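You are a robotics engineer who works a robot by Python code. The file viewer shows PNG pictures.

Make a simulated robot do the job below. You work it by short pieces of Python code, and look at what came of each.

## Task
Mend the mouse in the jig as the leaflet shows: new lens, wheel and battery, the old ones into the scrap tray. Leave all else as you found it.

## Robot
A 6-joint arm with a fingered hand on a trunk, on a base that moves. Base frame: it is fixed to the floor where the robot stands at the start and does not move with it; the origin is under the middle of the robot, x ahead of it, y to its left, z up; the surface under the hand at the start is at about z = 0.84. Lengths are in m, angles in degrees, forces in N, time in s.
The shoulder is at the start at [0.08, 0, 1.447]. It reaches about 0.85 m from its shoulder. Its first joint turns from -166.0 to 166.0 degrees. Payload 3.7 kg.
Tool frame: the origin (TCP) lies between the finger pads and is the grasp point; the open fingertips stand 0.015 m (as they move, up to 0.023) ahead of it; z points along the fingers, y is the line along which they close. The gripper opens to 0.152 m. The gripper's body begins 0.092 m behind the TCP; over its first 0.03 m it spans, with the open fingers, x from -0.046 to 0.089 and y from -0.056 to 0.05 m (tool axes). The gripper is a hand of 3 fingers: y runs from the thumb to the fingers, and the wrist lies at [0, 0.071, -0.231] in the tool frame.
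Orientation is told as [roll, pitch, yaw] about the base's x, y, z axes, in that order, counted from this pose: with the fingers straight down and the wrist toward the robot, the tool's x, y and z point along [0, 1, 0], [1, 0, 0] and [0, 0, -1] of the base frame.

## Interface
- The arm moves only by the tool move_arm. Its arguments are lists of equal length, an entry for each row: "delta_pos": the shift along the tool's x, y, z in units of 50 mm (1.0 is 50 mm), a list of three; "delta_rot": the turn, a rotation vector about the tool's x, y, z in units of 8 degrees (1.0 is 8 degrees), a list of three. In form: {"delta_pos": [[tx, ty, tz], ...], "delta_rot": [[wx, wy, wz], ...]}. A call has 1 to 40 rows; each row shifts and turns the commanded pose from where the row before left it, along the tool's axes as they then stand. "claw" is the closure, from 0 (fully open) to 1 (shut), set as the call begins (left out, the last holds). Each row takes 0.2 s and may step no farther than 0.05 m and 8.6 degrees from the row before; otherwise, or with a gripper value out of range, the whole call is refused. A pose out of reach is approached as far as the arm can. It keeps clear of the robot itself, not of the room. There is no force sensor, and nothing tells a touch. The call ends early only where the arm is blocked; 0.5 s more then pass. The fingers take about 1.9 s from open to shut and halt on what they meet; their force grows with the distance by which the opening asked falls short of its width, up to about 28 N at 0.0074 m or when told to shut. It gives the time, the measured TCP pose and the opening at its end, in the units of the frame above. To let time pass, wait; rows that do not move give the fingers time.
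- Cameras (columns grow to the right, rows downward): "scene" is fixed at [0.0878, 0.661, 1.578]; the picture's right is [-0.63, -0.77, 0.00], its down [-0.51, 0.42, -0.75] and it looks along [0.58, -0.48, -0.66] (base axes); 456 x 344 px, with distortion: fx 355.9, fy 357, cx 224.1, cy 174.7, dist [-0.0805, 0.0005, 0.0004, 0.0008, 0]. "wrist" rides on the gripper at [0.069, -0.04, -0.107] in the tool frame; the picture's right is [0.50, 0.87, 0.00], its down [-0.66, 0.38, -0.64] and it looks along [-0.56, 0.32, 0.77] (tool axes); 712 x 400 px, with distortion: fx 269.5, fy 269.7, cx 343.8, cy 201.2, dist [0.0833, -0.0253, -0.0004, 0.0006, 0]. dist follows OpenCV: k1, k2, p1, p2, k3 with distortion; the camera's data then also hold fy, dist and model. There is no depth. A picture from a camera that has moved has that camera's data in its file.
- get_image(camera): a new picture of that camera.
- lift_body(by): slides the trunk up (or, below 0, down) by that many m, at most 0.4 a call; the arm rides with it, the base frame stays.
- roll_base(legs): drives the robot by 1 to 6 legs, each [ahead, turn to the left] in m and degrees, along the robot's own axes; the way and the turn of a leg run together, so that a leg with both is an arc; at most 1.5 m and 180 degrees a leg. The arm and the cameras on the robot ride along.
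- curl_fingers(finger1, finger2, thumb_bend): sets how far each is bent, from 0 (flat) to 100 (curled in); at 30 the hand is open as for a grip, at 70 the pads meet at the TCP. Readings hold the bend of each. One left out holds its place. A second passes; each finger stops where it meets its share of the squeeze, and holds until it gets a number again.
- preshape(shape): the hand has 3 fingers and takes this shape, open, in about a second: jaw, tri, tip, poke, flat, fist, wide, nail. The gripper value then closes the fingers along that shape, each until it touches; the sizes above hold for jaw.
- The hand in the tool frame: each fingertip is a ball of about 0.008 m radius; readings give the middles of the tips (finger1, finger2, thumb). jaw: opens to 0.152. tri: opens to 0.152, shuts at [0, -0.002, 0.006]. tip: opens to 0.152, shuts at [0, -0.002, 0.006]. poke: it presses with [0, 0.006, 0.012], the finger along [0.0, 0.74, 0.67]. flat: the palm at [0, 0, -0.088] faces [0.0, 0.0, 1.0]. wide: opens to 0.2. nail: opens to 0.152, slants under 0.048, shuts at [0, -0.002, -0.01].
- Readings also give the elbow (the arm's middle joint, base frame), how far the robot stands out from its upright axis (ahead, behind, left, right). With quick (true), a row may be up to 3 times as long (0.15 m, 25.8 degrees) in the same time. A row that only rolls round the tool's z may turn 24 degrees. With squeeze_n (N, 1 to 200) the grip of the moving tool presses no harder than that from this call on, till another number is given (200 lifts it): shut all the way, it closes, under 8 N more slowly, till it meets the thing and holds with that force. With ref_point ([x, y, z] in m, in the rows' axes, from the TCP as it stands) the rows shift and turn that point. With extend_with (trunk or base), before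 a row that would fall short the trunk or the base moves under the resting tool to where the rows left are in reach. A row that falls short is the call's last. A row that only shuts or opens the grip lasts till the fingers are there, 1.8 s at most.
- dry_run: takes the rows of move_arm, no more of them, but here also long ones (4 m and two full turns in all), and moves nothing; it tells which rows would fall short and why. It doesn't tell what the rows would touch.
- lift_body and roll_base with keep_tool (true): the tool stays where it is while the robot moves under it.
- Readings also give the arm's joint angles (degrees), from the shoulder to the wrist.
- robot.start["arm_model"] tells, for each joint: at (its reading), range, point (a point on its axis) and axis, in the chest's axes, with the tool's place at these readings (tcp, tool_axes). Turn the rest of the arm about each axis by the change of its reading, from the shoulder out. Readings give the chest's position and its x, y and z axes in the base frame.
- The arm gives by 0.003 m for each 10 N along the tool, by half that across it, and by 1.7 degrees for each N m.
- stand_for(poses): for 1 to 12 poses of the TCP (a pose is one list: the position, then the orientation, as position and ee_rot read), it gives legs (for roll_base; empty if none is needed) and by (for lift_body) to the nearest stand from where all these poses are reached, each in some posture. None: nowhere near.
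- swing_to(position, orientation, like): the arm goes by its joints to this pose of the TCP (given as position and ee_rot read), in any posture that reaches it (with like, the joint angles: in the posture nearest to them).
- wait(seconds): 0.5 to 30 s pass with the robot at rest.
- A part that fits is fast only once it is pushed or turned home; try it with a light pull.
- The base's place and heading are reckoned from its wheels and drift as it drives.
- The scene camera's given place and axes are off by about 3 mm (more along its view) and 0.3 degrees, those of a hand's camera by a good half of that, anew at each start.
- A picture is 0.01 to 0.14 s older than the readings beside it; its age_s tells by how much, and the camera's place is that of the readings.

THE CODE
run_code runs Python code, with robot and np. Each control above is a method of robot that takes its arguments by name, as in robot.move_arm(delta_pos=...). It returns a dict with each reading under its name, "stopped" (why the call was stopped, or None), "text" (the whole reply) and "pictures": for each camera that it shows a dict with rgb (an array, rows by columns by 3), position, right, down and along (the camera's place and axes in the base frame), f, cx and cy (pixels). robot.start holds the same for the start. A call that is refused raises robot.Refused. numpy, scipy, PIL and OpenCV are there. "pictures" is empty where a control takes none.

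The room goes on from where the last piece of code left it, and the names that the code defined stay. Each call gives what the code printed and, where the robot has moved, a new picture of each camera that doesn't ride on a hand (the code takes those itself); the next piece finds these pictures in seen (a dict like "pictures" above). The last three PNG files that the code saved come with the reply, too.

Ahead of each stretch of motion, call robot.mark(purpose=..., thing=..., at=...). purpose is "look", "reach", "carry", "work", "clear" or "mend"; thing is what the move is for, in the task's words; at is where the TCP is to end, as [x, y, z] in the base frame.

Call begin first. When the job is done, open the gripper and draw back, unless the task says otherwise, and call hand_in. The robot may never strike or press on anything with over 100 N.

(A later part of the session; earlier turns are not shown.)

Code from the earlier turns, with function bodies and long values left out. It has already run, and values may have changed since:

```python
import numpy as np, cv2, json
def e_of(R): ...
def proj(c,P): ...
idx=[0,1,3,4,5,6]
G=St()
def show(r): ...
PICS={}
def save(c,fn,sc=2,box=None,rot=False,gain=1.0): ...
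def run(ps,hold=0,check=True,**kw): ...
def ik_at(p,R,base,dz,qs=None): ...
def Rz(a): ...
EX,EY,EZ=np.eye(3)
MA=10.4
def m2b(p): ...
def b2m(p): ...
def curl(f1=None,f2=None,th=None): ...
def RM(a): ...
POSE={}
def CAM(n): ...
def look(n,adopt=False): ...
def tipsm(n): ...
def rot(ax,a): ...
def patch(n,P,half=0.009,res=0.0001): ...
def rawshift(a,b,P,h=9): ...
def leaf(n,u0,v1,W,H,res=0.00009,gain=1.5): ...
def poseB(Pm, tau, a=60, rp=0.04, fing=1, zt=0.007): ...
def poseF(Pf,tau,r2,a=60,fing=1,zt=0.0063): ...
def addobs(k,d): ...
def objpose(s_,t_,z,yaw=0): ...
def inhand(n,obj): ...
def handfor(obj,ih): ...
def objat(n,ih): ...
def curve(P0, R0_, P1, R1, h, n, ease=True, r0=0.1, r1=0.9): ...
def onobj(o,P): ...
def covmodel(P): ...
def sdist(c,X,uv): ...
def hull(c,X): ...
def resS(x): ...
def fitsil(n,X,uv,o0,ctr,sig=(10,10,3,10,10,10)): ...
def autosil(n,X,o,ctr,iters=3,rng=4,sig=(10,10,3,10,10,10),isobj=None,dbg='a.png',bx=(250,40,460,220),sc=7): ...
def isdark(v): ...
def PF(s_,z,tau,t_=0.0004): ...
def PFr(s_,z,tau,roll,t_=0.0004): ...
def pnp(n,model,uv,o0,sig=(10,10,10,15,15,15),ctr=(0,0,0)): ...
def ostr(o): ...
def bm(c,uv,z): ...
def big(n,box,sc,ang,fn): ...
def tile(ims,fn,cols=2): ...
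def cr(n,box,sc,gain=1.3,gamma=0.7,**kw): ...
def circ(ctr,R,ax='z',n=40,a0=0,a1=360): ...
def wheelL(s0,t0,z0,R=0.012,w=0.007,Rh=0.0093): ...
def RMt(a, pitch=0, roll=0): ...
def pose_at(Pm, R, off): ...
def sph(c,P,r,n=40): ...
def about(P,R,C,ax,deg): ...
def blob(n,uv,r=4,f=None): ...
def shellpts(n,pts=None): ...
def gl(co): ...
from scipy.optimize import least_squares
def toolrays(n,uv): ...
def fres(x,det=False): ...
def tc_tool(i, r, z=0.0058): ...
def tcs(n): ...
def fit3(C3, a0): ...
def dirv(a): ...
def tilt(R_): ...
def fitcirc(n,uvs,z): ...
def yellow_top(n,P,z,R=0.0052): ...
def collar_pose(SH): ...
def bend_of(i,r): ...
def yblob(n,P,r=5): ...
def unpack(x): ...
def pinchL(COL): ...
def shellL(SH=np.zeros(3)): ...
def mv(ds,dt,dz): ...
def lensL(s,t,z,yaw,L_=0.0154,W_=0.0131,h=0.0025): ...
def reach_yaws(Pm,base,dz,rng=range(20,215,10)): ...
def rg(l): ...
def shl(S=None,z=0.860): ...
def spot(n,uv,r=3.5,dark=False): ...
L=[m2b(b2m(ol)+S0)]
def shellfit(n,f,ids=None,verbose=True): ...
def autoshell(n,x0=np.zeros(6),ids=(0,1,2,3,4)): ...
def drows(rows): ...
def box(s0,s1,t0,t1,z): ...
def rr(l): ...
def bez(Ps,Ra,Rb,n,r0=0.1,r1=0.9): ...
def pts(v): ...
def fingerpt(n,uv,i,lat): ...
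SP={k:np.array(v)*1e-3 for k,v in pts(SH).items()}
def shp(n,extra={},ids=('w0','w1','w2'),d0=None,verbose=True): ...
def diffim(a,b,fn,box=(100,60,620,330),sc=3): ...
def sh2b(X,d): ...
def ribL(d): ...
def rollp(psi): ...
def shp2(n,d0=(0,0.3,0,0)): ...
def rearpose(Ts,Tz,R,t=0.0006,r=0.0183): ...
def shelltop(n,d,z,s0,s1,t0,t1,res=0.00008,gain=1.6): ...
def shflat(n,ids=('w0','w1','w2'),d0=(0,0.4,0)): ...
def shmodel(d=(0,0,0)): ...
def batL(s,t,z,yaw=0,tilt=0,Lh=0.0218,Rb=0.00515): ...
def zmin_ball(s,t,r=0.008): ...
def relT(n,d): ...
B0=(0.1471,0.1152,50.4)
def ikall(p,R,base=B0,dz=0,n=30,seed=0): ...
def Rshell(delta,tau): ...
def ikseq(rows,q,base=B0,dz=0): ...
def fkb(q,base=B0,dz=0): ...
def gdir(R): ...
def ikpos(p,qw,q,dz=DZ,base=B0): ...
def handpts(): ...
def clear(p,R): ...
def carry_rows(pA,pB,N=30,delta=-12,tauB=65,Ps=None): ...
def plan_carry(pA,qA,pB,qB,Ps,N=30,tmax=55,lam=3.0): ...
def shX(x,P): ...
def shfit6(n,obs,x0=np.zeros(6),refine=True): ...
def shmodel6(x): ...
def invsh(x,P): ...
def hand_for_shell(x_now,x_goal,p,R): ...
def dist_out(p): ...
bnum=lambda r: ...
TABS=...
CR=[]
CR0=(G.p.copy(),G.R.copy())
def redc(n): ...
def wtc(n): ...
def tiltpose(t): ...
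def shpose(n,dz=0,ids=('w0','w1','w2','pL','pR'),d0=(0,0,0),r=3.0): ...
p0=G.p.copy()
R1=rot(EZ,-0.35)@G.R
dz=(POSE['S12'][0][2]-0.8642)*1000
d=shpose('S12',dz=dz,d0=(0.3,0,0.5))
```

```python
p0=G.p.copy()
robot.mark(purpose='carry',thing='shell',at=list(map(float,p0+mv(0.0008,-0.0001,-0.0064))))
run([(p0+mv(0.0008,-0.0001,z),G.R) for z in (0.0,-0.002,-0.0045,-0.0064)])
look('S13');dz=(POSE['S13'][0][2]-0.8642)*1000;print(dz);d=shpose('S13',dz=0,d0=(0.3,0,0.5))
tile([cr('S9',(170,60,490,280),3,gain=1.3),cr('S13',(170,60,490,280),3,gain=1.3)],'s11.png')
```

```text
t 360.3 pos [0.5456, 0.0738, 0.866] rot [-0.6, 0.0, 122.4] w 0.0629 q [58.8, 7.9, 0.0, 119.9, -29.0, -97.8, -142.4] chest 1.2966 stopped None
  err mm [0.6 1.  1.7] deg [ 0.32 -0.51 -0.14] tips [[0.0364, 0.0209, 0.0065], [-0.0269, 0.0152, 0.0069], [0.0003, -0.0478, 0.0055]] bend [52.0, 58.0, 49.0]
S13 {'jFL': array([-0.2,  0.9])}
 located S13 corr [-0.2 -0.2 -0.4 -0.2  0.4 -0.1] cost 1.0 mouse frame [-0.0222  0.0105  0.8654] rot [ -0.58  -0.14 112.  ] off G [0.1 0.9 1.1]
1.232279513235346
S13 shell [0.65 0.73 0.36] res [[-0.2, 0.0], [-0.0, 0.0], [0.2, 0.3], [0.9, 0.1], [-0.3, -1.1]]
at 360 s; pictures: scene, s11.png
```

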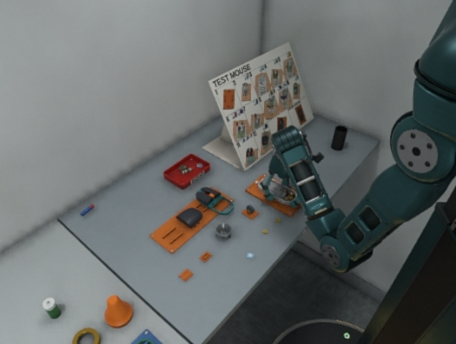

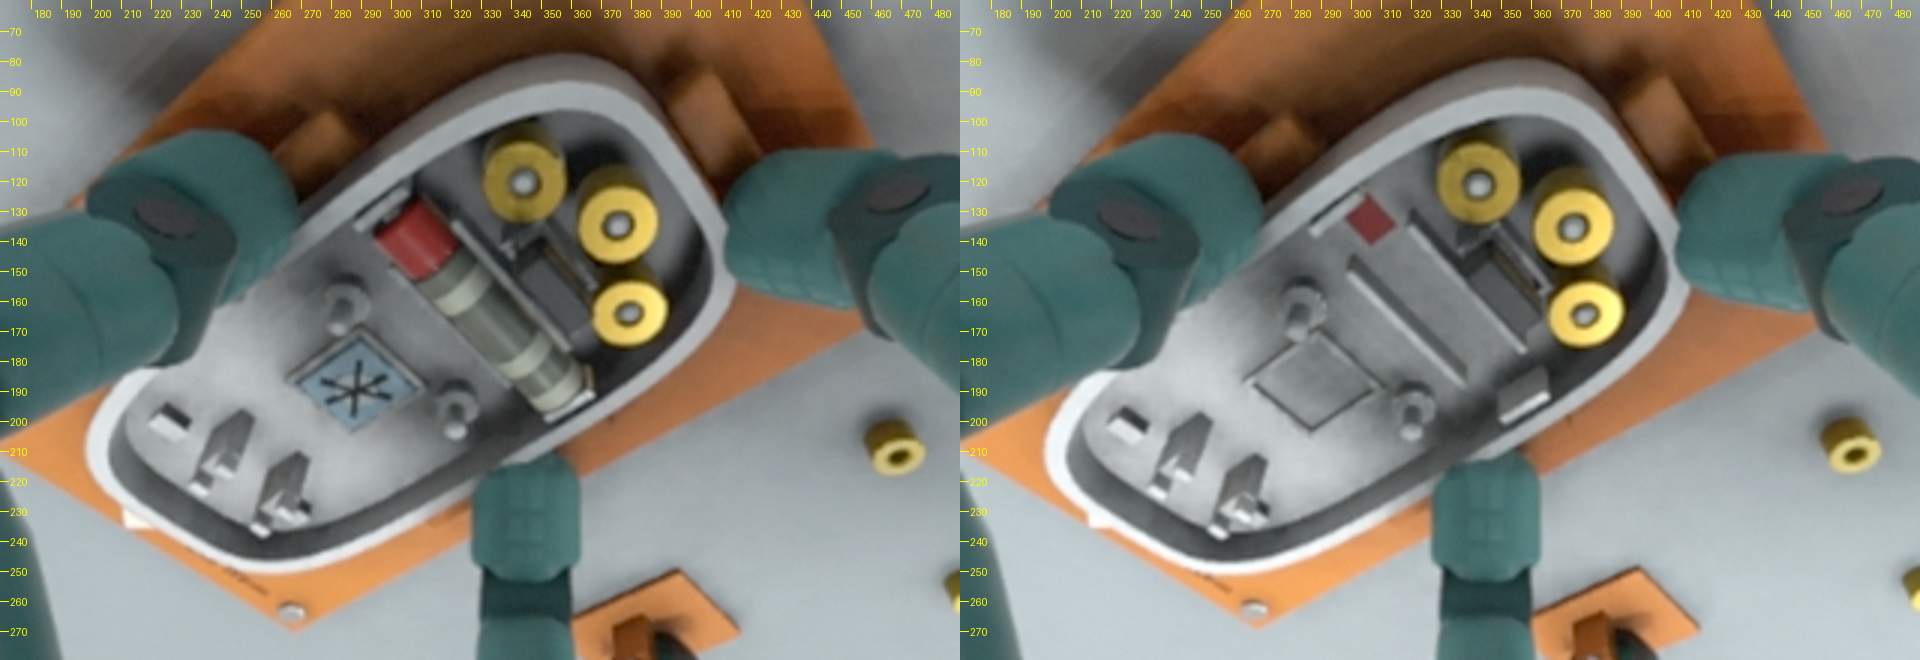

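```python
robot.mark(purpose='clear',thing='shell',at=list(map(float,G.p)))
curl(48.5,56,45.5)
look('S14');d=shpose('S14',dz=0,d0=(0.3,0,0.5))
tile([cr('S8',(170,60,490,280),3,gain=1.3),cr('S14',(170,60,490,280),3,gain=1.3)],'s11.png')
for n in ('N3','N4','N6','N7'): print(n,b2m(POSE[n][0]),e_of(POSE[n][1])-[0,0,MA])
for dz in (0,-0.08,-0.151):
    for a in (140,145,149,153):
        print(dz,a,[np.round(q[idx]).astype(int).tolist() for q in ikall(m2b(np.array([-0.075,0.2295,0.8405])),RM(a),dz=dz,n=5)])
```

```text
t 361.5 pos [0.5459, 0.0758, 0.8662] rot [-0.5, -0.3, 122.4] w 0.0761 q [58.8, 7.9, 0.0, 119.8, -28.8, -97.9, -142.4] chest 1.2965 stopped None
  err mm [0.9 3.  1.9] deg [ 0.52 -0.26 -0.14] tips [[0.0424, 0.0246, 0.0073], [-0.0272, 0.0158, 0.0079], [-0.0002, -0.056, 0.0066]] bend [48.0, 57.0, 45.0]
[(48.0, np.float64(0.049), 0.0073), (57.0, np.float64(0.0315), 0.0079), (45.0, np.float64(0.056), 0.0066)]
S14 {'jFL': array([0.5, 1. ])}
 located S14 corr [ 0.1 -0.5 -0.4 -0.2  0.3 -0.4] cost 1.4 mouse frame [-0.0216  0.0115  0.8648] rot [ -0.52  -0.39 112.04] off G [0.5 2.  0.5]
S14 shell [ 0.34 -0.11  0.42] res [[-0.0, -0.6], [0.0, -0.0], [0.6, 0.0], [-0.7, 0.9], [-0.1, 0.2]]
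N3 [-0.075   0.2297  0.84  ] [  0.0785   0.1659 119.1882]
N4 [-0.0749  0.2297  0.84  ] [  0.0785   0.1659 119.1882]
N6 [-0.0751  0.2295  0.8404] [  0.0894   0.1406 119.181 ]
N7 [-0.0751  0.2295  0.8405] [  0.0778   0.1415 119.1807]
0 140 []
0 145 []
0 149 []
0 153 []
-0.08 140 []
-0.08 145 []
-0.08 149 []
-0.08 153 []
-0.151 140 []
-0.151 145 []
-0.151 149 []
-0.151 153 []
at 361 s; pictures: scene, s11.png
```

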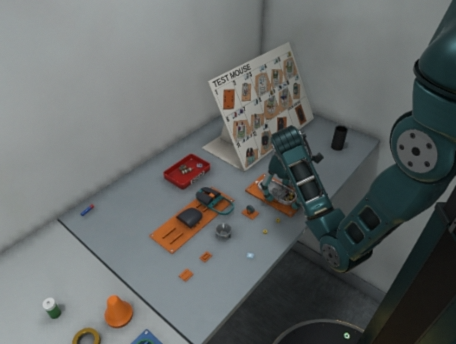

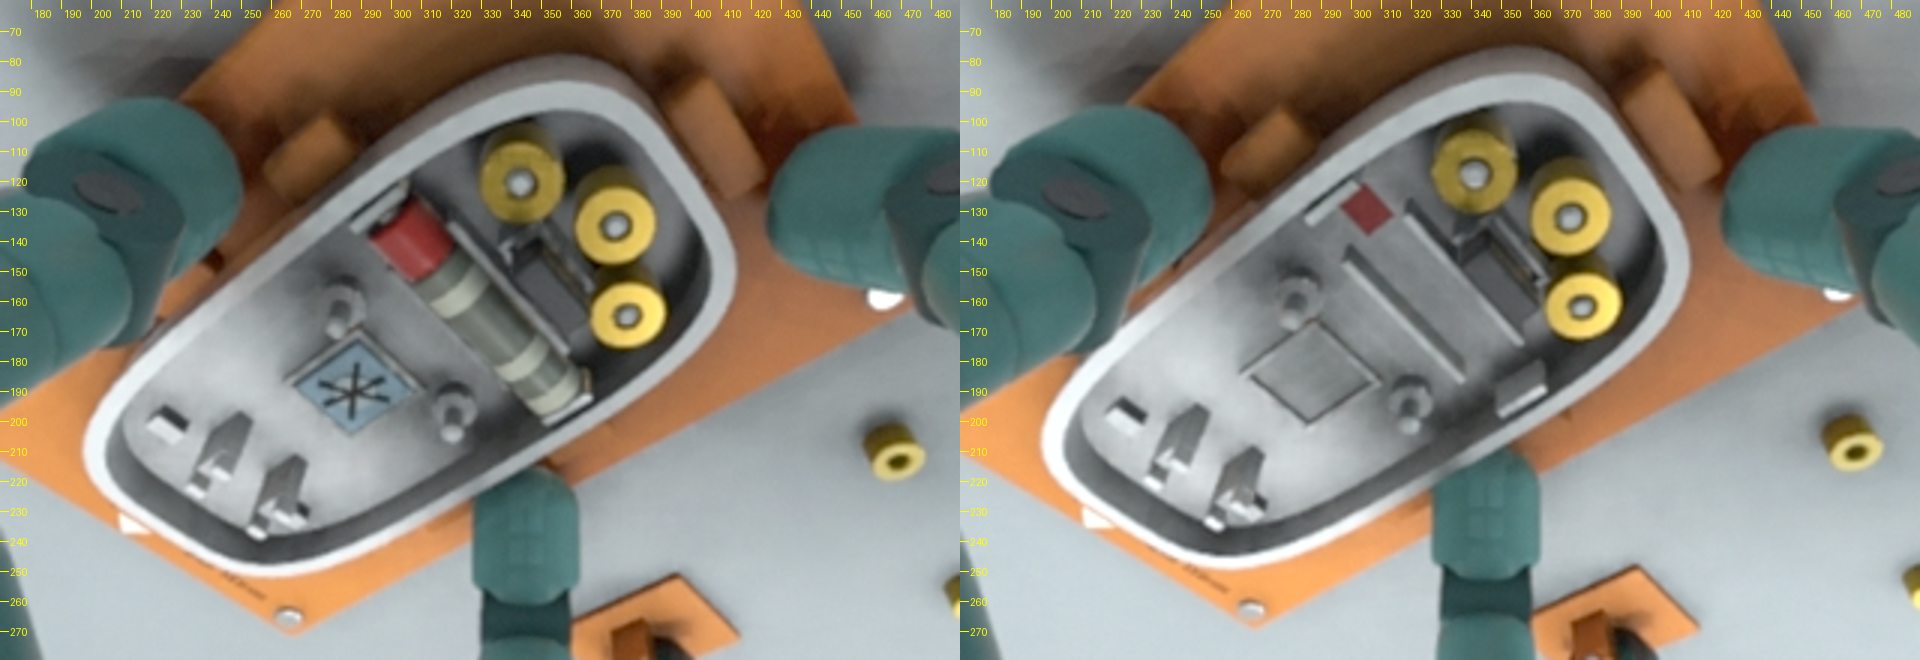

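```python
for dz in (0,-0.05,-0.1,-0.151):
    print(dz,'lens',reach_yaws(np.array([-0.073,0.2262,0.8405]),B0,dz),'lens+40',reach_yaws(np.array([-0.073,0.2262,0.88]),B0,dz))
    print('   ',np.round(ik_at(m2b(np.array([-0.073,0.2262,0.8405])),RM(149),B0,dz)[0],1),ik_at(m2b(np.array([-0.073,0.2262,0.8405])),RM(149),B0,dz)[1])
for n,uv in (('S5',(470.5,260)),('S6',(474,265.5))): print(n,bm(CAM(n),[uv],0.8434))
tile([cr('N7',(290,130,400,230),6,lines=lensL(-0.0729,0.2262,0.8434,29)),cr('S6',(455,250,495,280),16,lines=lensL(-0.0729,0.2262,0.8434,29))],'n7.png')
```

```text
0 lens [70, 80, 90, 100, 110, 120, 130, 140, 150, 160, 170, 180, 200, 210] lens+40 [90, 100, 110, 120, 130, 140, 150, 160, 170, 180, 200, 210]
    [  17.4  -11.3    0.   101.3  -34.   -67.6 -119.5] 7.69799286844847e-13
-0.05 lens [90, 100, 110, 120, 130, 140, 150, 160, 170, 180, 200, 210] lens+40 [100, 110, 120, 130, 140, 150, 160, 170, 180, 200, 210]
    [  17.4  -11.6    0.   112.5  -32.1  -76.7 -125.7] 4.220584222788036e-13
-0.1 lens [110, 120, 130, 140, 150, 160, 170, 180, 200, 210] lens+40 [120, 130, 140, 150, 160, 170, 180, 200, 210]
    [  17.4  -10.3    0.   122.3  -31.2  -86.2 -131.6] 2.863026975961371e-13
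-0.151 lens [120, 130, 140, 150, 160, 170, 180, 200, 210] lens+40 [130, 140, 150, 160, 170, 180, 200, 210]
    [  17.4   -7.1    0.   131.1  -31.4  -96.5 -137.8] 2.1069677753958585e-13
S5 [[-0.071   0.2188  0.8434]]
S6 [[-0.0718  0.2204  0.8434]]
at 361 s; pictures: n7.png
```

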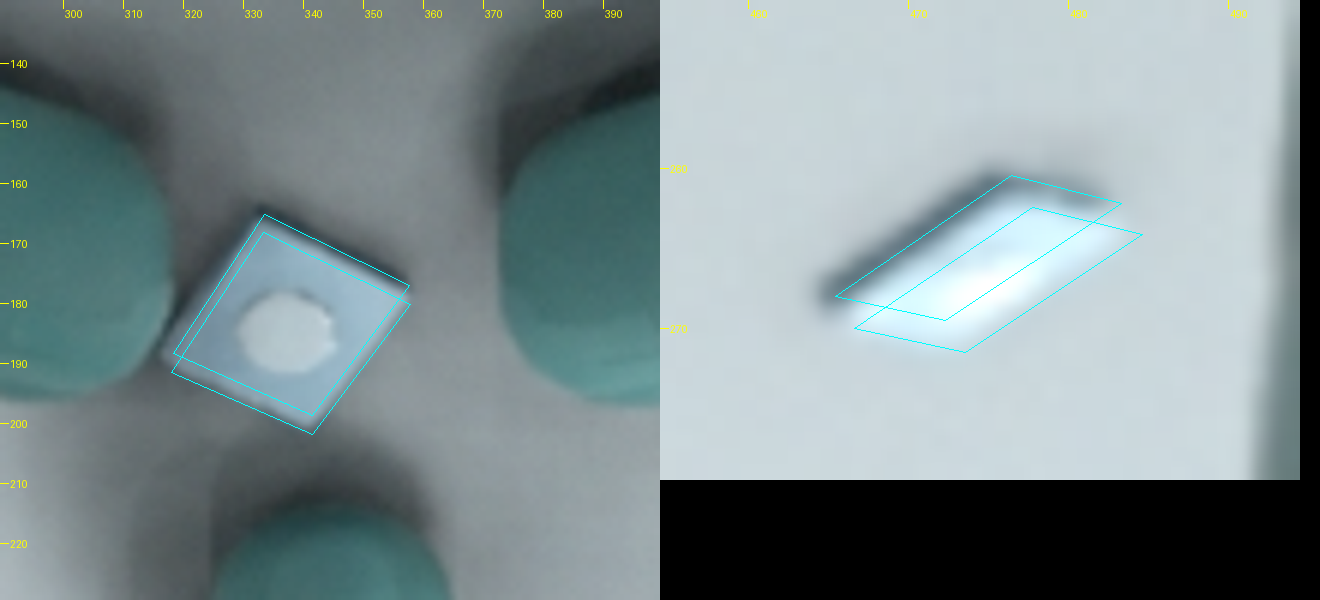

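```python
LN=np.array([-0.0729,0.2262]);aL=149.0
cL=LN-0.0008*np.array([np.cos(np.radians(29)),np.sin(np.radians(29))])
pL_=m2b(np.r_[cL,0.8402])
robot.mark(purpose='clear',thing='shell',at=list(map(float,G.p+mv(0,0.002,0.03))))
p0=G.p.copy()
run([(p0+mv(-0.0003,0.0018,0.002),G.R),(p0+mv(-0.0005,0.0022,0.010),G.R),(p0+mv(-0.001,0.003,0.021),G.R),(p0+mv(-0.002,0.005,0.032),G.R)])
robot.mark(purpose='reach',thing='new lens',at=list(map(float,pL_)))
r=robot.lift_body(by=0.151,keep_tool=True);G.last=r;show(r)
pt=pL_+mv(0,0,0.014)
rows=bez([G.p,G.p+mv(-0.01,0.07,0.01),pt+mv(0,-0.01,0.05),pt],G.R,RM(aL),12,r0=0.0,r1=0.8)
run(rows,claw=0.82,squeeze_n=5)
look('L0');print(np.round(tipsm('L0')*1000,1))
tile([cr('L0',(280,110,410,240),7,lines=lensL(-0.0729,0.2262,0.8434,29))],'l0.png',cols=1)
```

```text
t 362.8 pos [0.5424, 0.078, 0.8953] rot [-0.4, -0.3, 122.4] w 0.0763 q [58.1, 10.3, 0.0, 124.4, -30.1, -104.3, -145.5] chest 1.2965 stopped None
  err mm [ 0.3  0.7 -1. ] deg [ 0.47 -0.18 -0.14] tips [[0.0424, 0.0246, 0.0073], [-0.0299, 0.0169, 0.0071], [-0.0002, -0.056, 0.0066]] bend [48.0, 56.0, 45.0]
t 365.6 pos [0.5442, 0.0772, 0.895] rot [-0.4, -0.4, 122.4] w 0.0764 q [58.1, 1.4, 0.0, 100.3, -30.0, -75.6, -129.2] chest 1.4483 stopped None
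  err mm [ 2.1 -0.1 -1.3] deg [ 0.55 -0.12 -0.14] tips [[0.0424, 0.0246, 0.0073], [-0.0299, 0.0169, 0.0071], [-0.0002, -0.056, 0.0066]] bend [48.0, 56.0, 45.0]
t 368.3 pos [0.4575, 0.2773, 0.854] rot [-0.3, 0.1, 159.2] w 0.0273 q [17.3, -11.9, 0.0, 104.7, -33.5, -69.9, -120.7] chest 1.4483 stopped None
  err mm [ 1.8  1.1 -0.2] deg [ 0.25 -0.2  -0.19] tips [[0.0198, 0.0111, -0.01], [-0.0186, 0.0115, -0.0105], [0.0002, -0.0225, -0.0104]] bend [69.0, 69.0, 55.0]
L0 {}
 located L0 corr [0. 0. 0. 0. 0. 0.] cost 0.0 mouse frame [-0.0719  0.227   0.8536] rot [ -0.37   0.06 148.8 ] off G [ 1.4  1.5 -0.6]
[[-91.7 215.8 863.4]
 [-72.2 248.9 864.2]
 [-52.8 215.2 864. ]]
at 368 s; pictures: scene, l0.png
```

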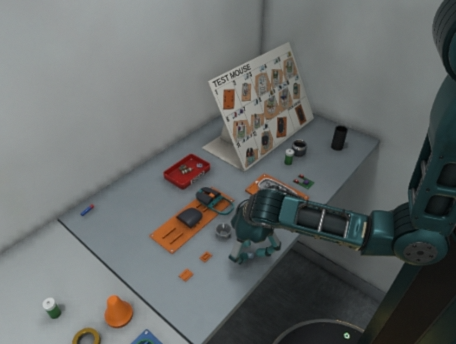

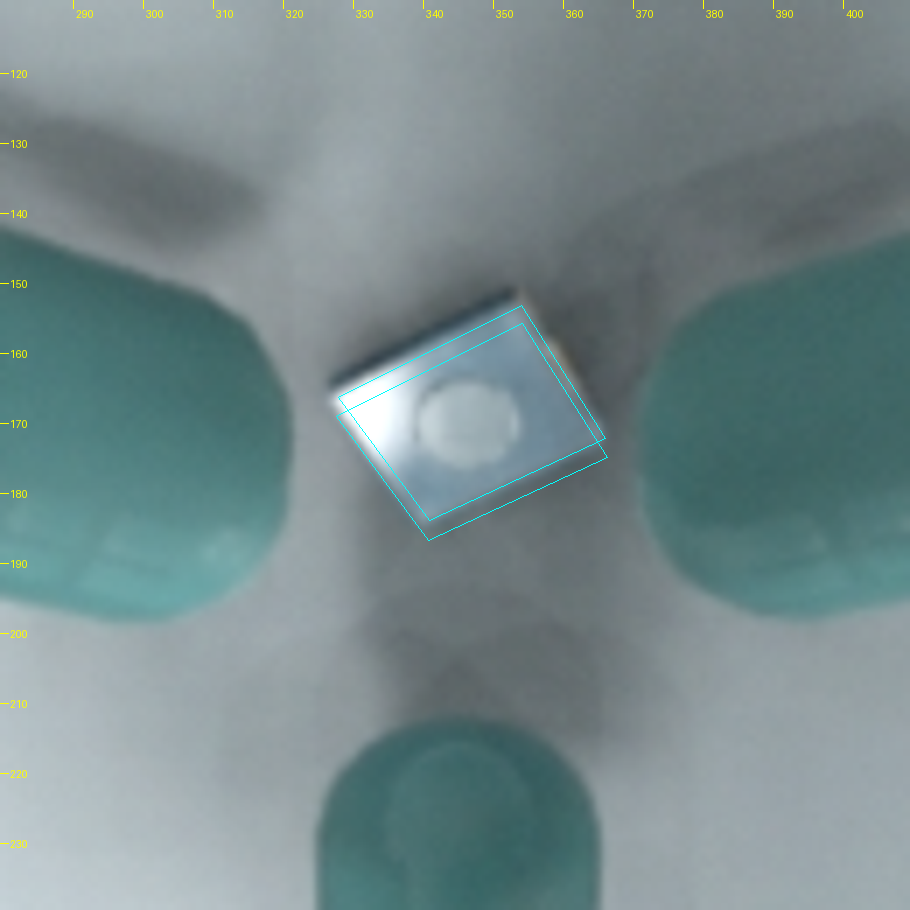

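```python
p0=G.p.copy();dd=mv(-0.0013,-0.0019,0)
pe=p0+dd+mv(0,0,-0.0146)
robot.mark(purpose='reach',thing='new lens',at=list(map(float,pe)))
run([(p0+dd*0.8+mv(0,0,-0.005),G.R),(p0+dd+mv(0,0,-0.010),G.R),(p0+dd+mv(0,0,-0.013),G.R),(pe,G.R)])
look('L1');print(np.round(tipsm('L1')*1000,1))
tile([cr('L1',(280,130,410,240),7,lines=lensL(-0.0726,0.2253,0.8434,29),pts=m2b([np.r_[b2m(POSE['L1'][0])[:2],0.8434]]))],'l0.png',cols=1)
```

```text
t 369.2 pos [0.4555, 0.276, 0.8406] rot [-0.4, 0.1, 159.1] w 0.0273 q [17.6, -12.0, 0.0, 102.0, -34.0, -67.2, -119.1] chest 1.4483 stopped None
  err mm [0.7 1.9 1. ] deg [ 0.34 -0.24 -0.29] tips [[0.0198, 0.0111, -0.01], [-0.0186, 0.0115, -0.0105], [0.0002, -0.0225, -0.0104]] bend [69.0, 69.0, 55.0]
L1 {}
 located L1 corr [0. 0. 0. 0. 0. 0.] cost 0.0 mouse frame [-0.0745  0.2253  0.8403] rot [ -0.39   0.1  148.73] off G [0.2 1.5 0.7]
[[-94.3 214.1 850.1]
 [-74.7 247.2 850.9]
 [-55.4 213.4 850.7]]
at 369 s; pictures: scene, l0.png
```

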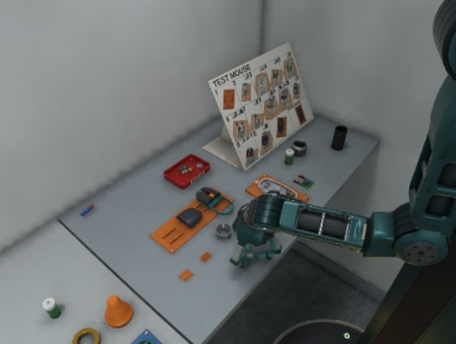

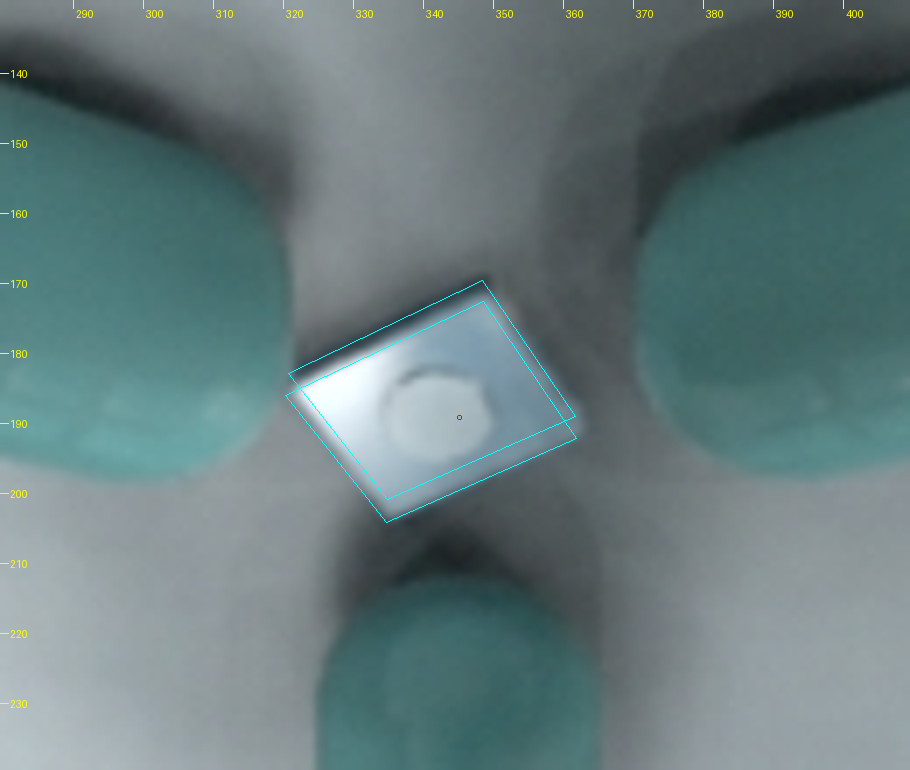

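```python
run([],hold=6,claw=1.0,squeeze_n=5)
look('L2');print(np.round(tipsm('L2')*1000,1))
p0=G.p.copy()
robot.mark(purpose='carry',thing='new lens',at=list(map(float,m2b(np.array([0.008,0,0.853])))))
run([(p0+mv(0,0,z),G.R) for z in (0.003,0.009,0.017)])
look('L3')
tile([cr('L2',(295,140,395,230),8),cr('L3',(295,140,395,230),8)],'l2.png')
```

```text
t 371.4 pos [0.4553, 0.2759, 0.8405] rot [-0.4, 0.1, 159.1] w 0.0126 q [17.6, -12.1, 0.0, 102.0, -34.0, -67.2, -119.1] chest 1.4483 stopped None
  err mm [0.5 1.8 0.9] deg [ 0.34 -0.24 -0.29] tips [[0.012, 0.0077, -0.0086], [-0.0126, 0.007, -0.0088], [0.0001, -0.0147, -0.0108]] bend [72.0, 72.0, 59.0]
L2 {}
 located L2 corr [0. 0. 0. 0. 0. 0.] cost 0.0 mouse frame [-0.0747  0.2252  0.8402] rot [ -0.4    0.1  148.73] off G [-0.   1.3  0.6]
[[-87.5 218.9 848.7]
 [-74.2 239.6 849.1]
 [-62.2 217.5 851. ]]
t 372.5 pos [0.4555, 0.2758, 0.8581] rot [-0.4, 0.1, 159.1] w 0.0126 q [17.5, -12.3, 0.0, 105.9, -33.2, -70.3, -121.2] chest 1.4483 stopped None
  err mm [0.7 1.7 1.5] deg [ 0.34 -0.24 -0.29] tips [[0.012, 0.0077, -0.0086], [-0.0126, 0.007, -0.0088], [0.0001, -0.0147, -0.0108]] bend [72.0, 72.0, 59.0]
L3 {}
 located L3 corr [0. 0. 0. 0. 0. 0.] cost 0.0 mouse frame [-0.0747  0.2247  0.8576] rot [ -0.41   0.07 148.77] off G [0.1 0.8 1. ]
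at 372 s; pictures: scene, l2.png
```

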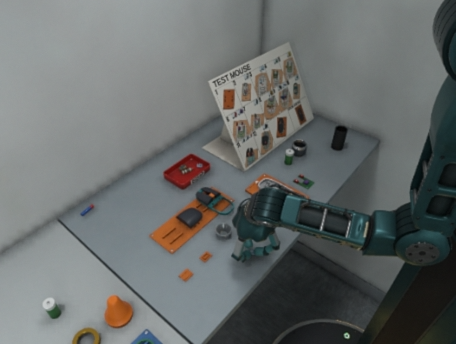

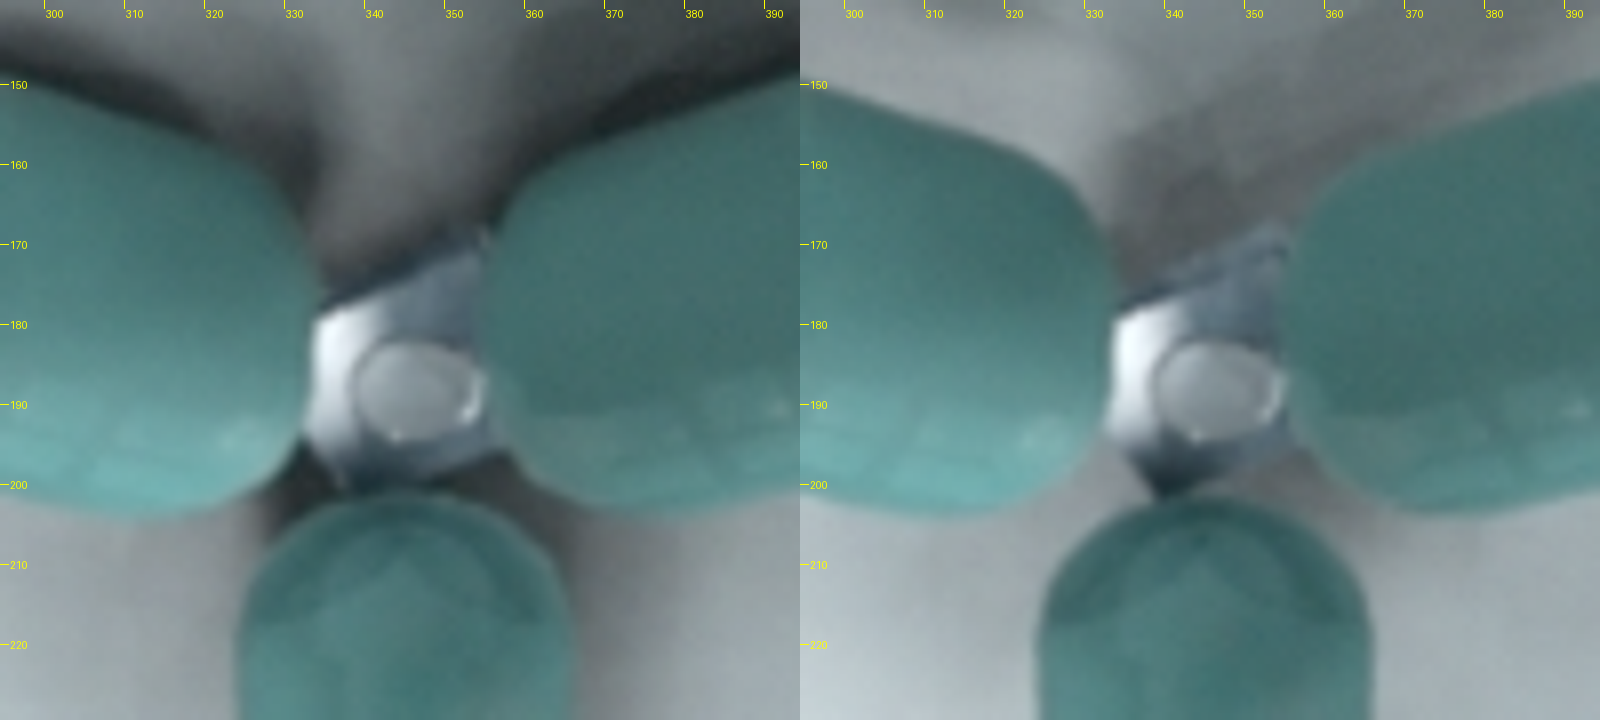

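```python
c1=bm(CAM('L1'),[(342,188.8)],0.8436)[0];c2=bm(CAM('L2'),[(346.8,188.2)],0.8436)[0];print(c1,c2)
e=bm(CAM('L2'),[(333.8,178.9),(354,169.7)],0.8425);e1=bm(CAM('L1'),[(321.5,185),(349,172)],0.8425)
print(np.degrees(np.arctan2(*(e[0]-e[1])[1::-1])),np.degrees(np.arctan2(*(e1[0]-e1[1])[1::-1])))
tile([cr('L1',(305,155,385,215),10,gain=1.6,lines=lensL(c1[0],c1[1],0.8434,29,0.016,0.0136)),cr('L2',(305,155,385,215),10,gain=1.6,lines=lensL(c2[0],c2[1],0.8434,29,0.016,0.0136))],'l2.png')
```

```text
[-0.073   0.225   0.8436] [-0.0755  0.2245  0.8436]
27.765487243558656 28.71434373168086
at 372 s; pictures: l2.png
```

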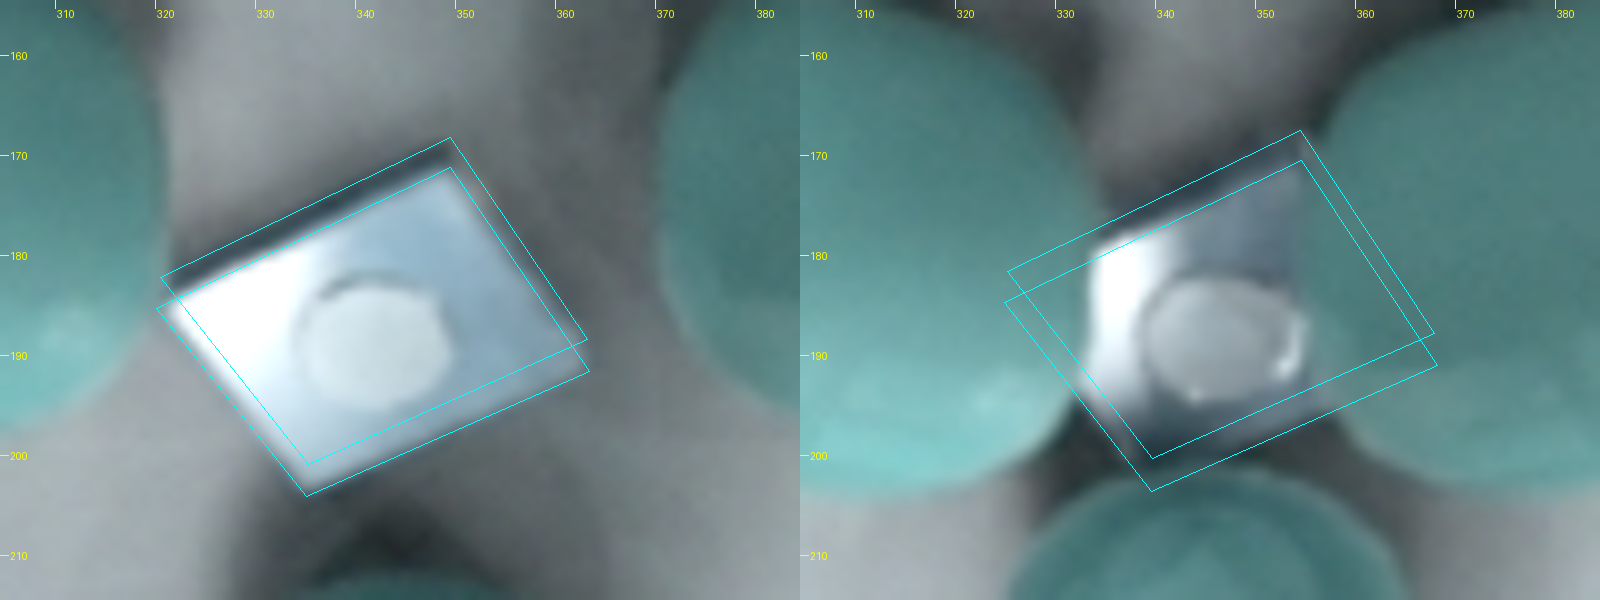

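```python
pH,RH=POSE['L2']
IHL=(RH.T@(m2b(np.array([-0.0755,0.2245,0.841]))-pH), RH.T@Rz(MA+28.7))   # lens bottom centre, axes in tool frame
def lens_now(n):
    p,R=POSE[n];c=b2m(p+R@IHL[0]);ax=Rz(MA).T@R@IHL[1][:,0];return c,np.degrees(np.arctan2(ax[1],ax[0]))
pl=m2b(np.array([0.0103,0.0001,0.8526]));Rl=RM(120.6)
robot.mark(purpose='carry',thing='new lens',at=list(map(float,pl)))
pt=pl+mv(-0.0008,-0.001,0.009)
rows=bez([G.p,G.p+mv(0.005,-0.03,0.05),pt+mv(-0.01,0.04,0.07),pt+mv(0,0,0.025),pt],G.R,Rl,15,r0=0.05,r1=0.75)
print([np.round(b2m(p)*1000).astype(int).tolist() for p,R in rows])
run(rows)
look('L4');d=shpose('L4',ids=('w0','w1','pR'),d0=(0.3,0,0.4));c,y=lens_now('L4');print(np.round(c*1000,2),y)
tile([cr('L4',(280,90,420,230),7,gain=1.6,lines=shmodel6(np.array([d[0],d[1],0,0,0,d[2]]))[:-1]+[(l,'red') for l in lensL(c[0],c[1],c[2]+0.0024,y,0.016,0.0136)])],'l4.png',cols=1)
```

```text
[[-72, 213, 869], [-66, 197, 880], [-59, 177, 889], [-51, 155, 897], [-42, 132, 902], [-32, 109, 905], [-24, 87, 905], [-15, 67, 904], [-8, 49, 901], [-2, 33, 897], [2, 20, 891], [6, 11, 884], [8, 4, 876], [9, 0, 869], [9, -1, 862]]
t 375.8 pos [0.5778, 0.0703, 0.8615] rot [-0.3, -0.2, 131.0] w 0.0125 q [59.9, 6.5, 0.0, 86.7, -26.9, -63.1, -134.5] chest 1.4483 stopped None
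  err mm [-0.5  2.1 -0.1] deg [ 0.35 -0.1   0.01] tips [[0.012, 0.0077, -0.0086], [-0.0126, 0.007, -0.0088], [0.0001, -0.0147, -0.0108]] bend [72.0, 72.0, 59.0]
L4 {'jFL': array([0.2, 0.5])}
 located L4 corr [ 0.1 -0.2 -0.2 -0.1  0.1 -0.1] cost 0.3 mouse frame [0.0099 0.0006 0.8612] rot [ -0.36  -0.23 120.65] off G [ 0.2  1.6 -0.4]
L4 shell [ 0.65 -1.91 -1.39] res [[0.3, -0.5], [-0.0, 0.2], [-0.2, 0.3]]
[  8.87   0.33 862.02] 0.619162299904337
at 376 s; pictures: scene, l4.png
```

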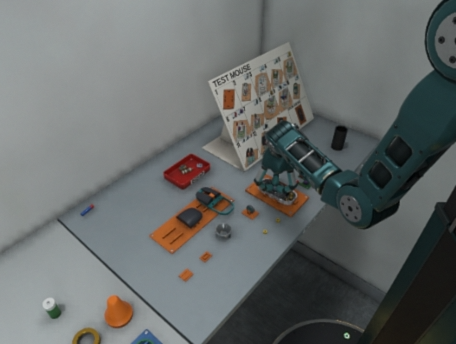

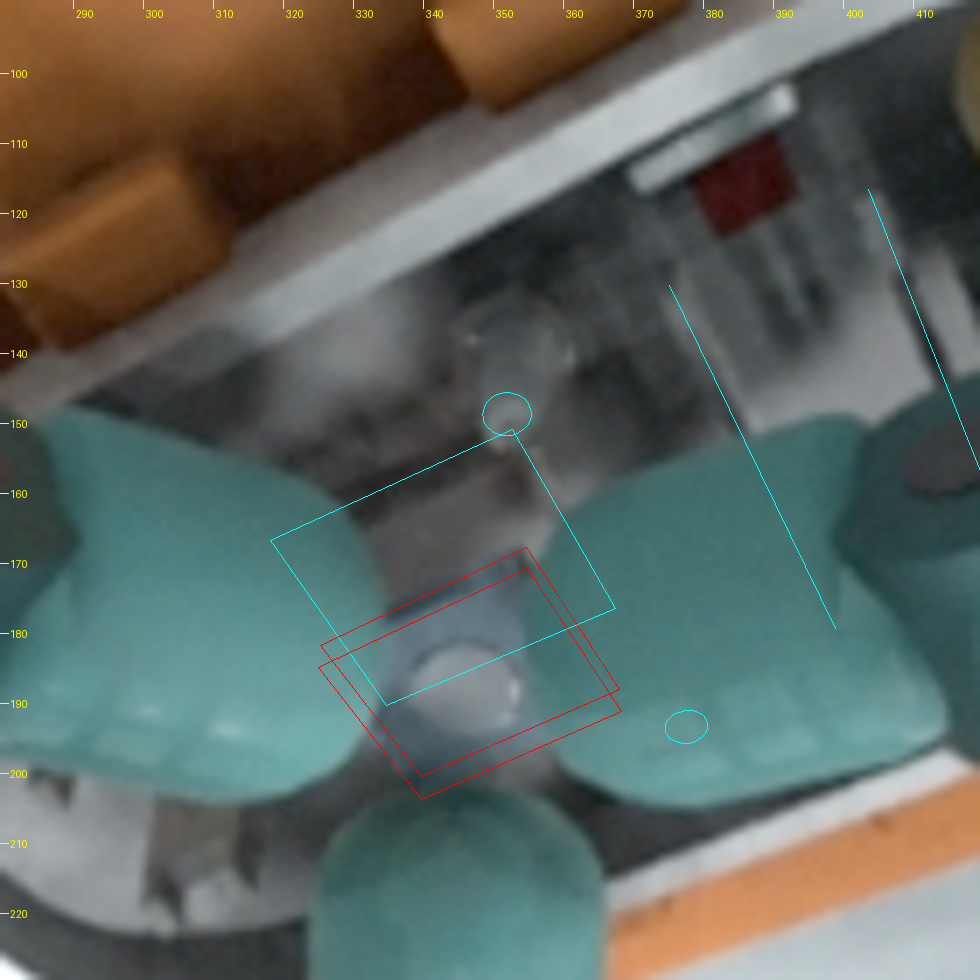

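```python
def redmark(n,uv,r=12):
    x0,y0=int(uv[0])-r,int(uv[1])-r;a=PICS[n]['rgb'][y0:y0+2*r+1,x0:x0+2*r+1].astype(float)
    w=np.clip((a[...,0]+3)/(a[...,1]+a[...,2]+6)*2-1.5,0,1)*(a[...,1]<1.35*a[...,2]+3)
    yy,xx=np.mgrid[y0:y0+2*r+1,x0:x0+2*r+1];return np.array([(w*xx).sum(),(w*yy).sum()])/w.sum()
for n,d,dz,uv in (('S14',(0.34,-0.11,0.42),0,(305,130)),('S13',(0.65,0.73,0.36),0,(306,133)),('S11',(1.36,0.28,0.8),12.1,(306,133))):
    u=redmark(n,uv);P=bm(CAM(n),[u],0.8518+dz*1e-3)[0];print(n,u,np.round(invsh(np.array([d[0],d[1],dz,0,0,d[2]]),P)*1000,2))
save(PICS['L4'],'l4f.png',sc=2,gain=1.6)
```

```text
S14 [305.0402 129.4962] [-21.23 -17.64 851.8 ]
S13 [306.2582 133.1286] [-20.92 -17.62 851.8 ]
S11 [306.2301 132.9892] [-21.22 -17.42 851.8 ]
at 376 s; pictures: l4f.png
```

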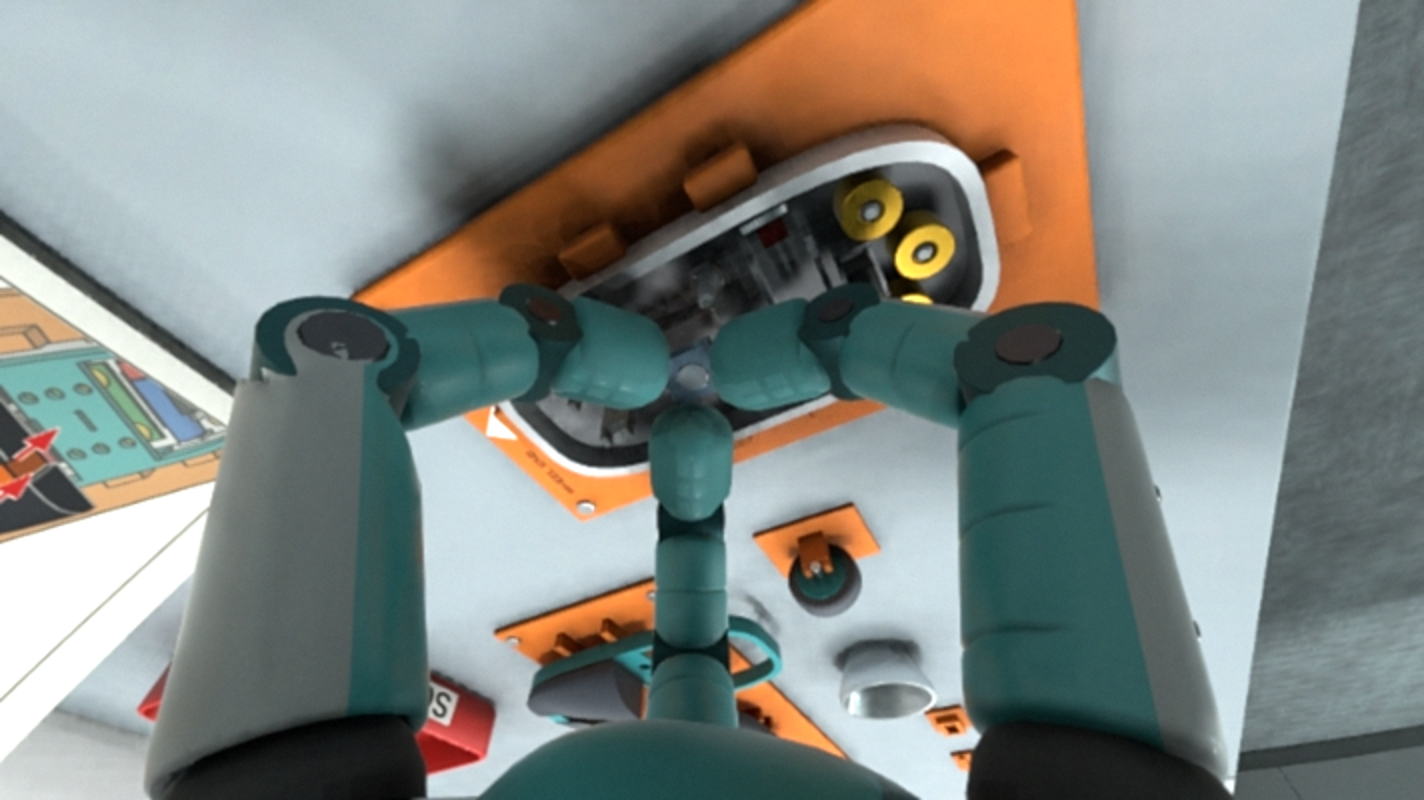

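```python
SP['rm']=np.array([-0.02112,-0.01756,0.8518])
def shpose2(n,ids=('w0','w1','rm'),d0=(0.3,0,0.4),yaw0=0.4,sy=0.4,extra=None):
    d=np.array(d0,float);extra=extra or {}
    ks=list(ids)+list(extra)
    X=lambda d:m2b(shX(np.array([d[0],d[1],0,0,0,d[2]]),[SP[k] for k in ks]))
    for it in range(3):
        o=np.array([extra[k] if k in extra else (redmark(n,u) if k=='rm' else spot(n,u,3 if k[0]=='w' else 2.2)) for k,u in zip(ks,proj(CAM(n),X(d)))],float)
        d=least_squares(lambda d:np.r_[((proj(CAM(n),X(d))-o)/0.3).ravel(),(d[2]-yaw0)/sy],d,loss='soft_l1').x
    print(n,'shell',d.round(2),'res',np.round((proj(CAM(n),X(d))-o),1).tolist());return d
def x6(d): return np.array([d[0],d[1],0,0,0,d[2]])
OLc=b2m(L[0])+[0.001,-0.0003,0]
def lenscheck(n,**kw):
    d=shpose2(n,**kw);c,y=lens_now(n);rel=invsh(x6(d),c)-[0.0089,0,0.8518];print('lens off pocket mm',np.round(rel*1000,2),'yaw',round(y-d[2],2))
    return d,c,y,rel
d,c,y,rel=lenscheck('L4')
tile([cr('L4',(230,55,510,245),5,gain=1.8,lines=shmodel6(x6(d))[:-1]+[m2b(shX(x6(d),OLc))]+[(l,'red') for l in lensL(c[0],c[1],c[2]+0.0024,y,0.016,0.0136)])],'l4.png',cols=1)
```

```text
L4 shell [ 0.42 -0.19  0.62] res [[-0.1, 0.6], [0.6, 0.0], [-0.2, -1.2]]
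lens off pocket mm [-0.44  0.42 10.22] yaw 0.0
at 376 s; pictures: l4.png
```

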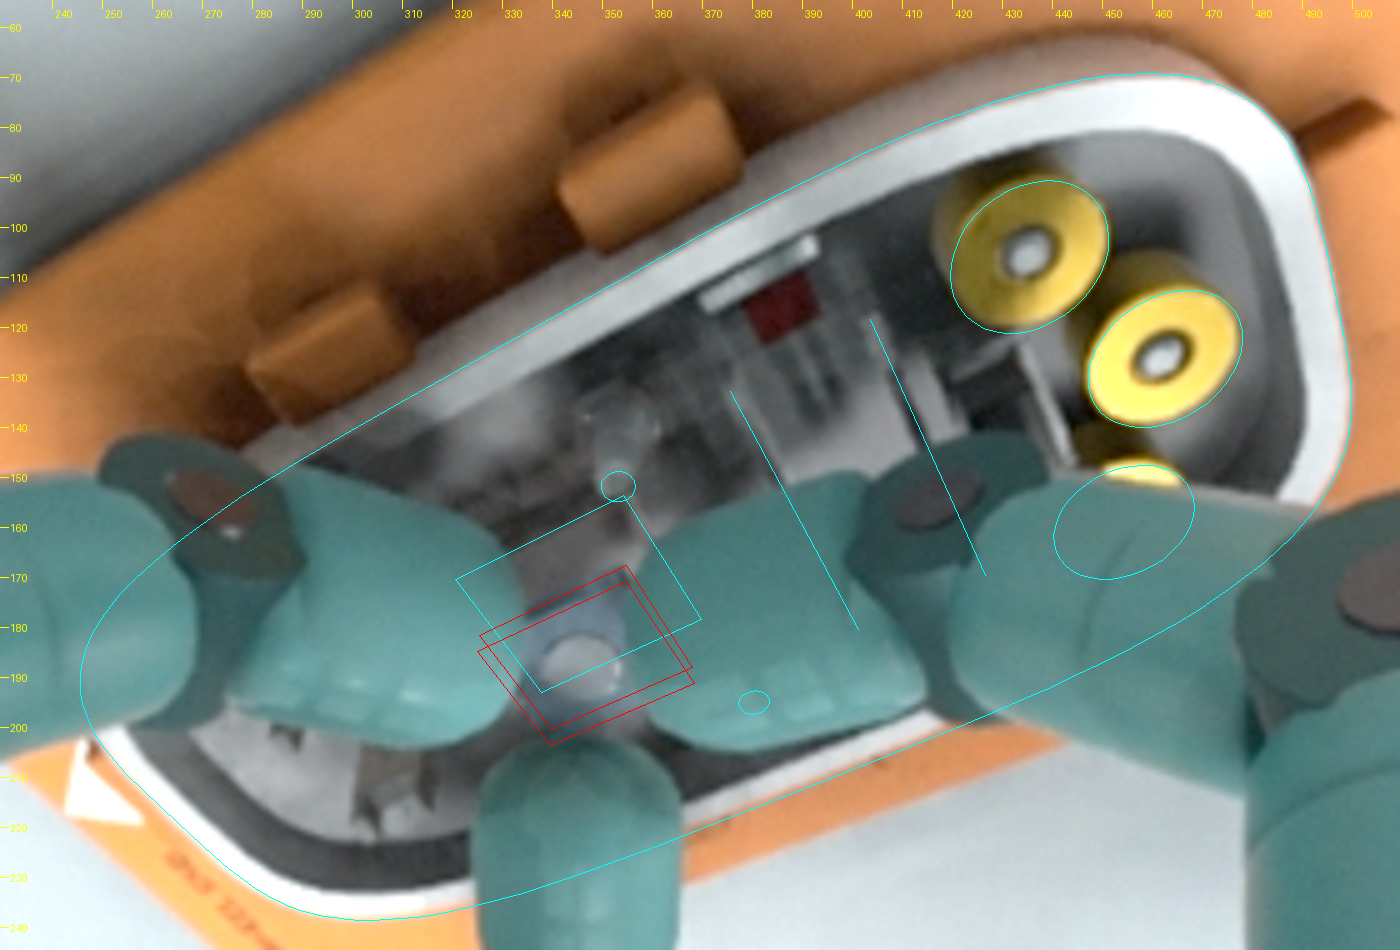

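```python
p0=G.p.copy();dd=mv(0.0004,-0.0005,0)
run([(p0+dd+mv(0,0,z),G.R) for z in (-0.003,-0.0058,-0.0072)])
look('L5');d,c,y,rel=lenscheck('L5')
tile([cr('L5',(300,110,420,220),8,gain=2.2,lines=shmodel6(x6(d))[:-1]+[(l,'red') for l in lensL(c[0],c[1],c[2]+0.0024,y,0.016,0.0136)]),cr('L5',(300,110,420,220),8,gain=2.2)],'l4.png')
```

```text
t 376.7 pos [0.5801, 0.0687, 0.855] rot [-0.3, -0.2, 131.0] w 0.0126 q [60.0, 6.9, 0.0, 84.6, -27.2, -61.6, -133.9] chest 1.4483 stopped None
  err mm [1.3 0.9 0.6] deg [ 0.35 -0.1   0.01] tips [[0.0122, 0.0065, -0.0095], [-0.0133, 0.0067, -0.0096], [0.0001, -0.0147, -0.0108]] bend [72.0, 72.0, 58.0]
L5 {'jFL': array([0.5, 0.2])}
 located L5 corr [ 0.2 -0.2 -0.1 -0.   0.  -0.2] cost 0.3 mouse frame [ 0.0112 -0.001   0.8545] rot [ -0.38  -0.23 120.65] off G [1.2 0.6 0.1]
L5 shell [-0.47 -0.46  0.55] res [[-0.2, 1.1], [0.9, 0.0], [-0.2, -1.7]]
lens off pocket mm [ 1.66 -0.94  3.49] yaw 0.06
at 377 s; pictures: scene, l4.png
```

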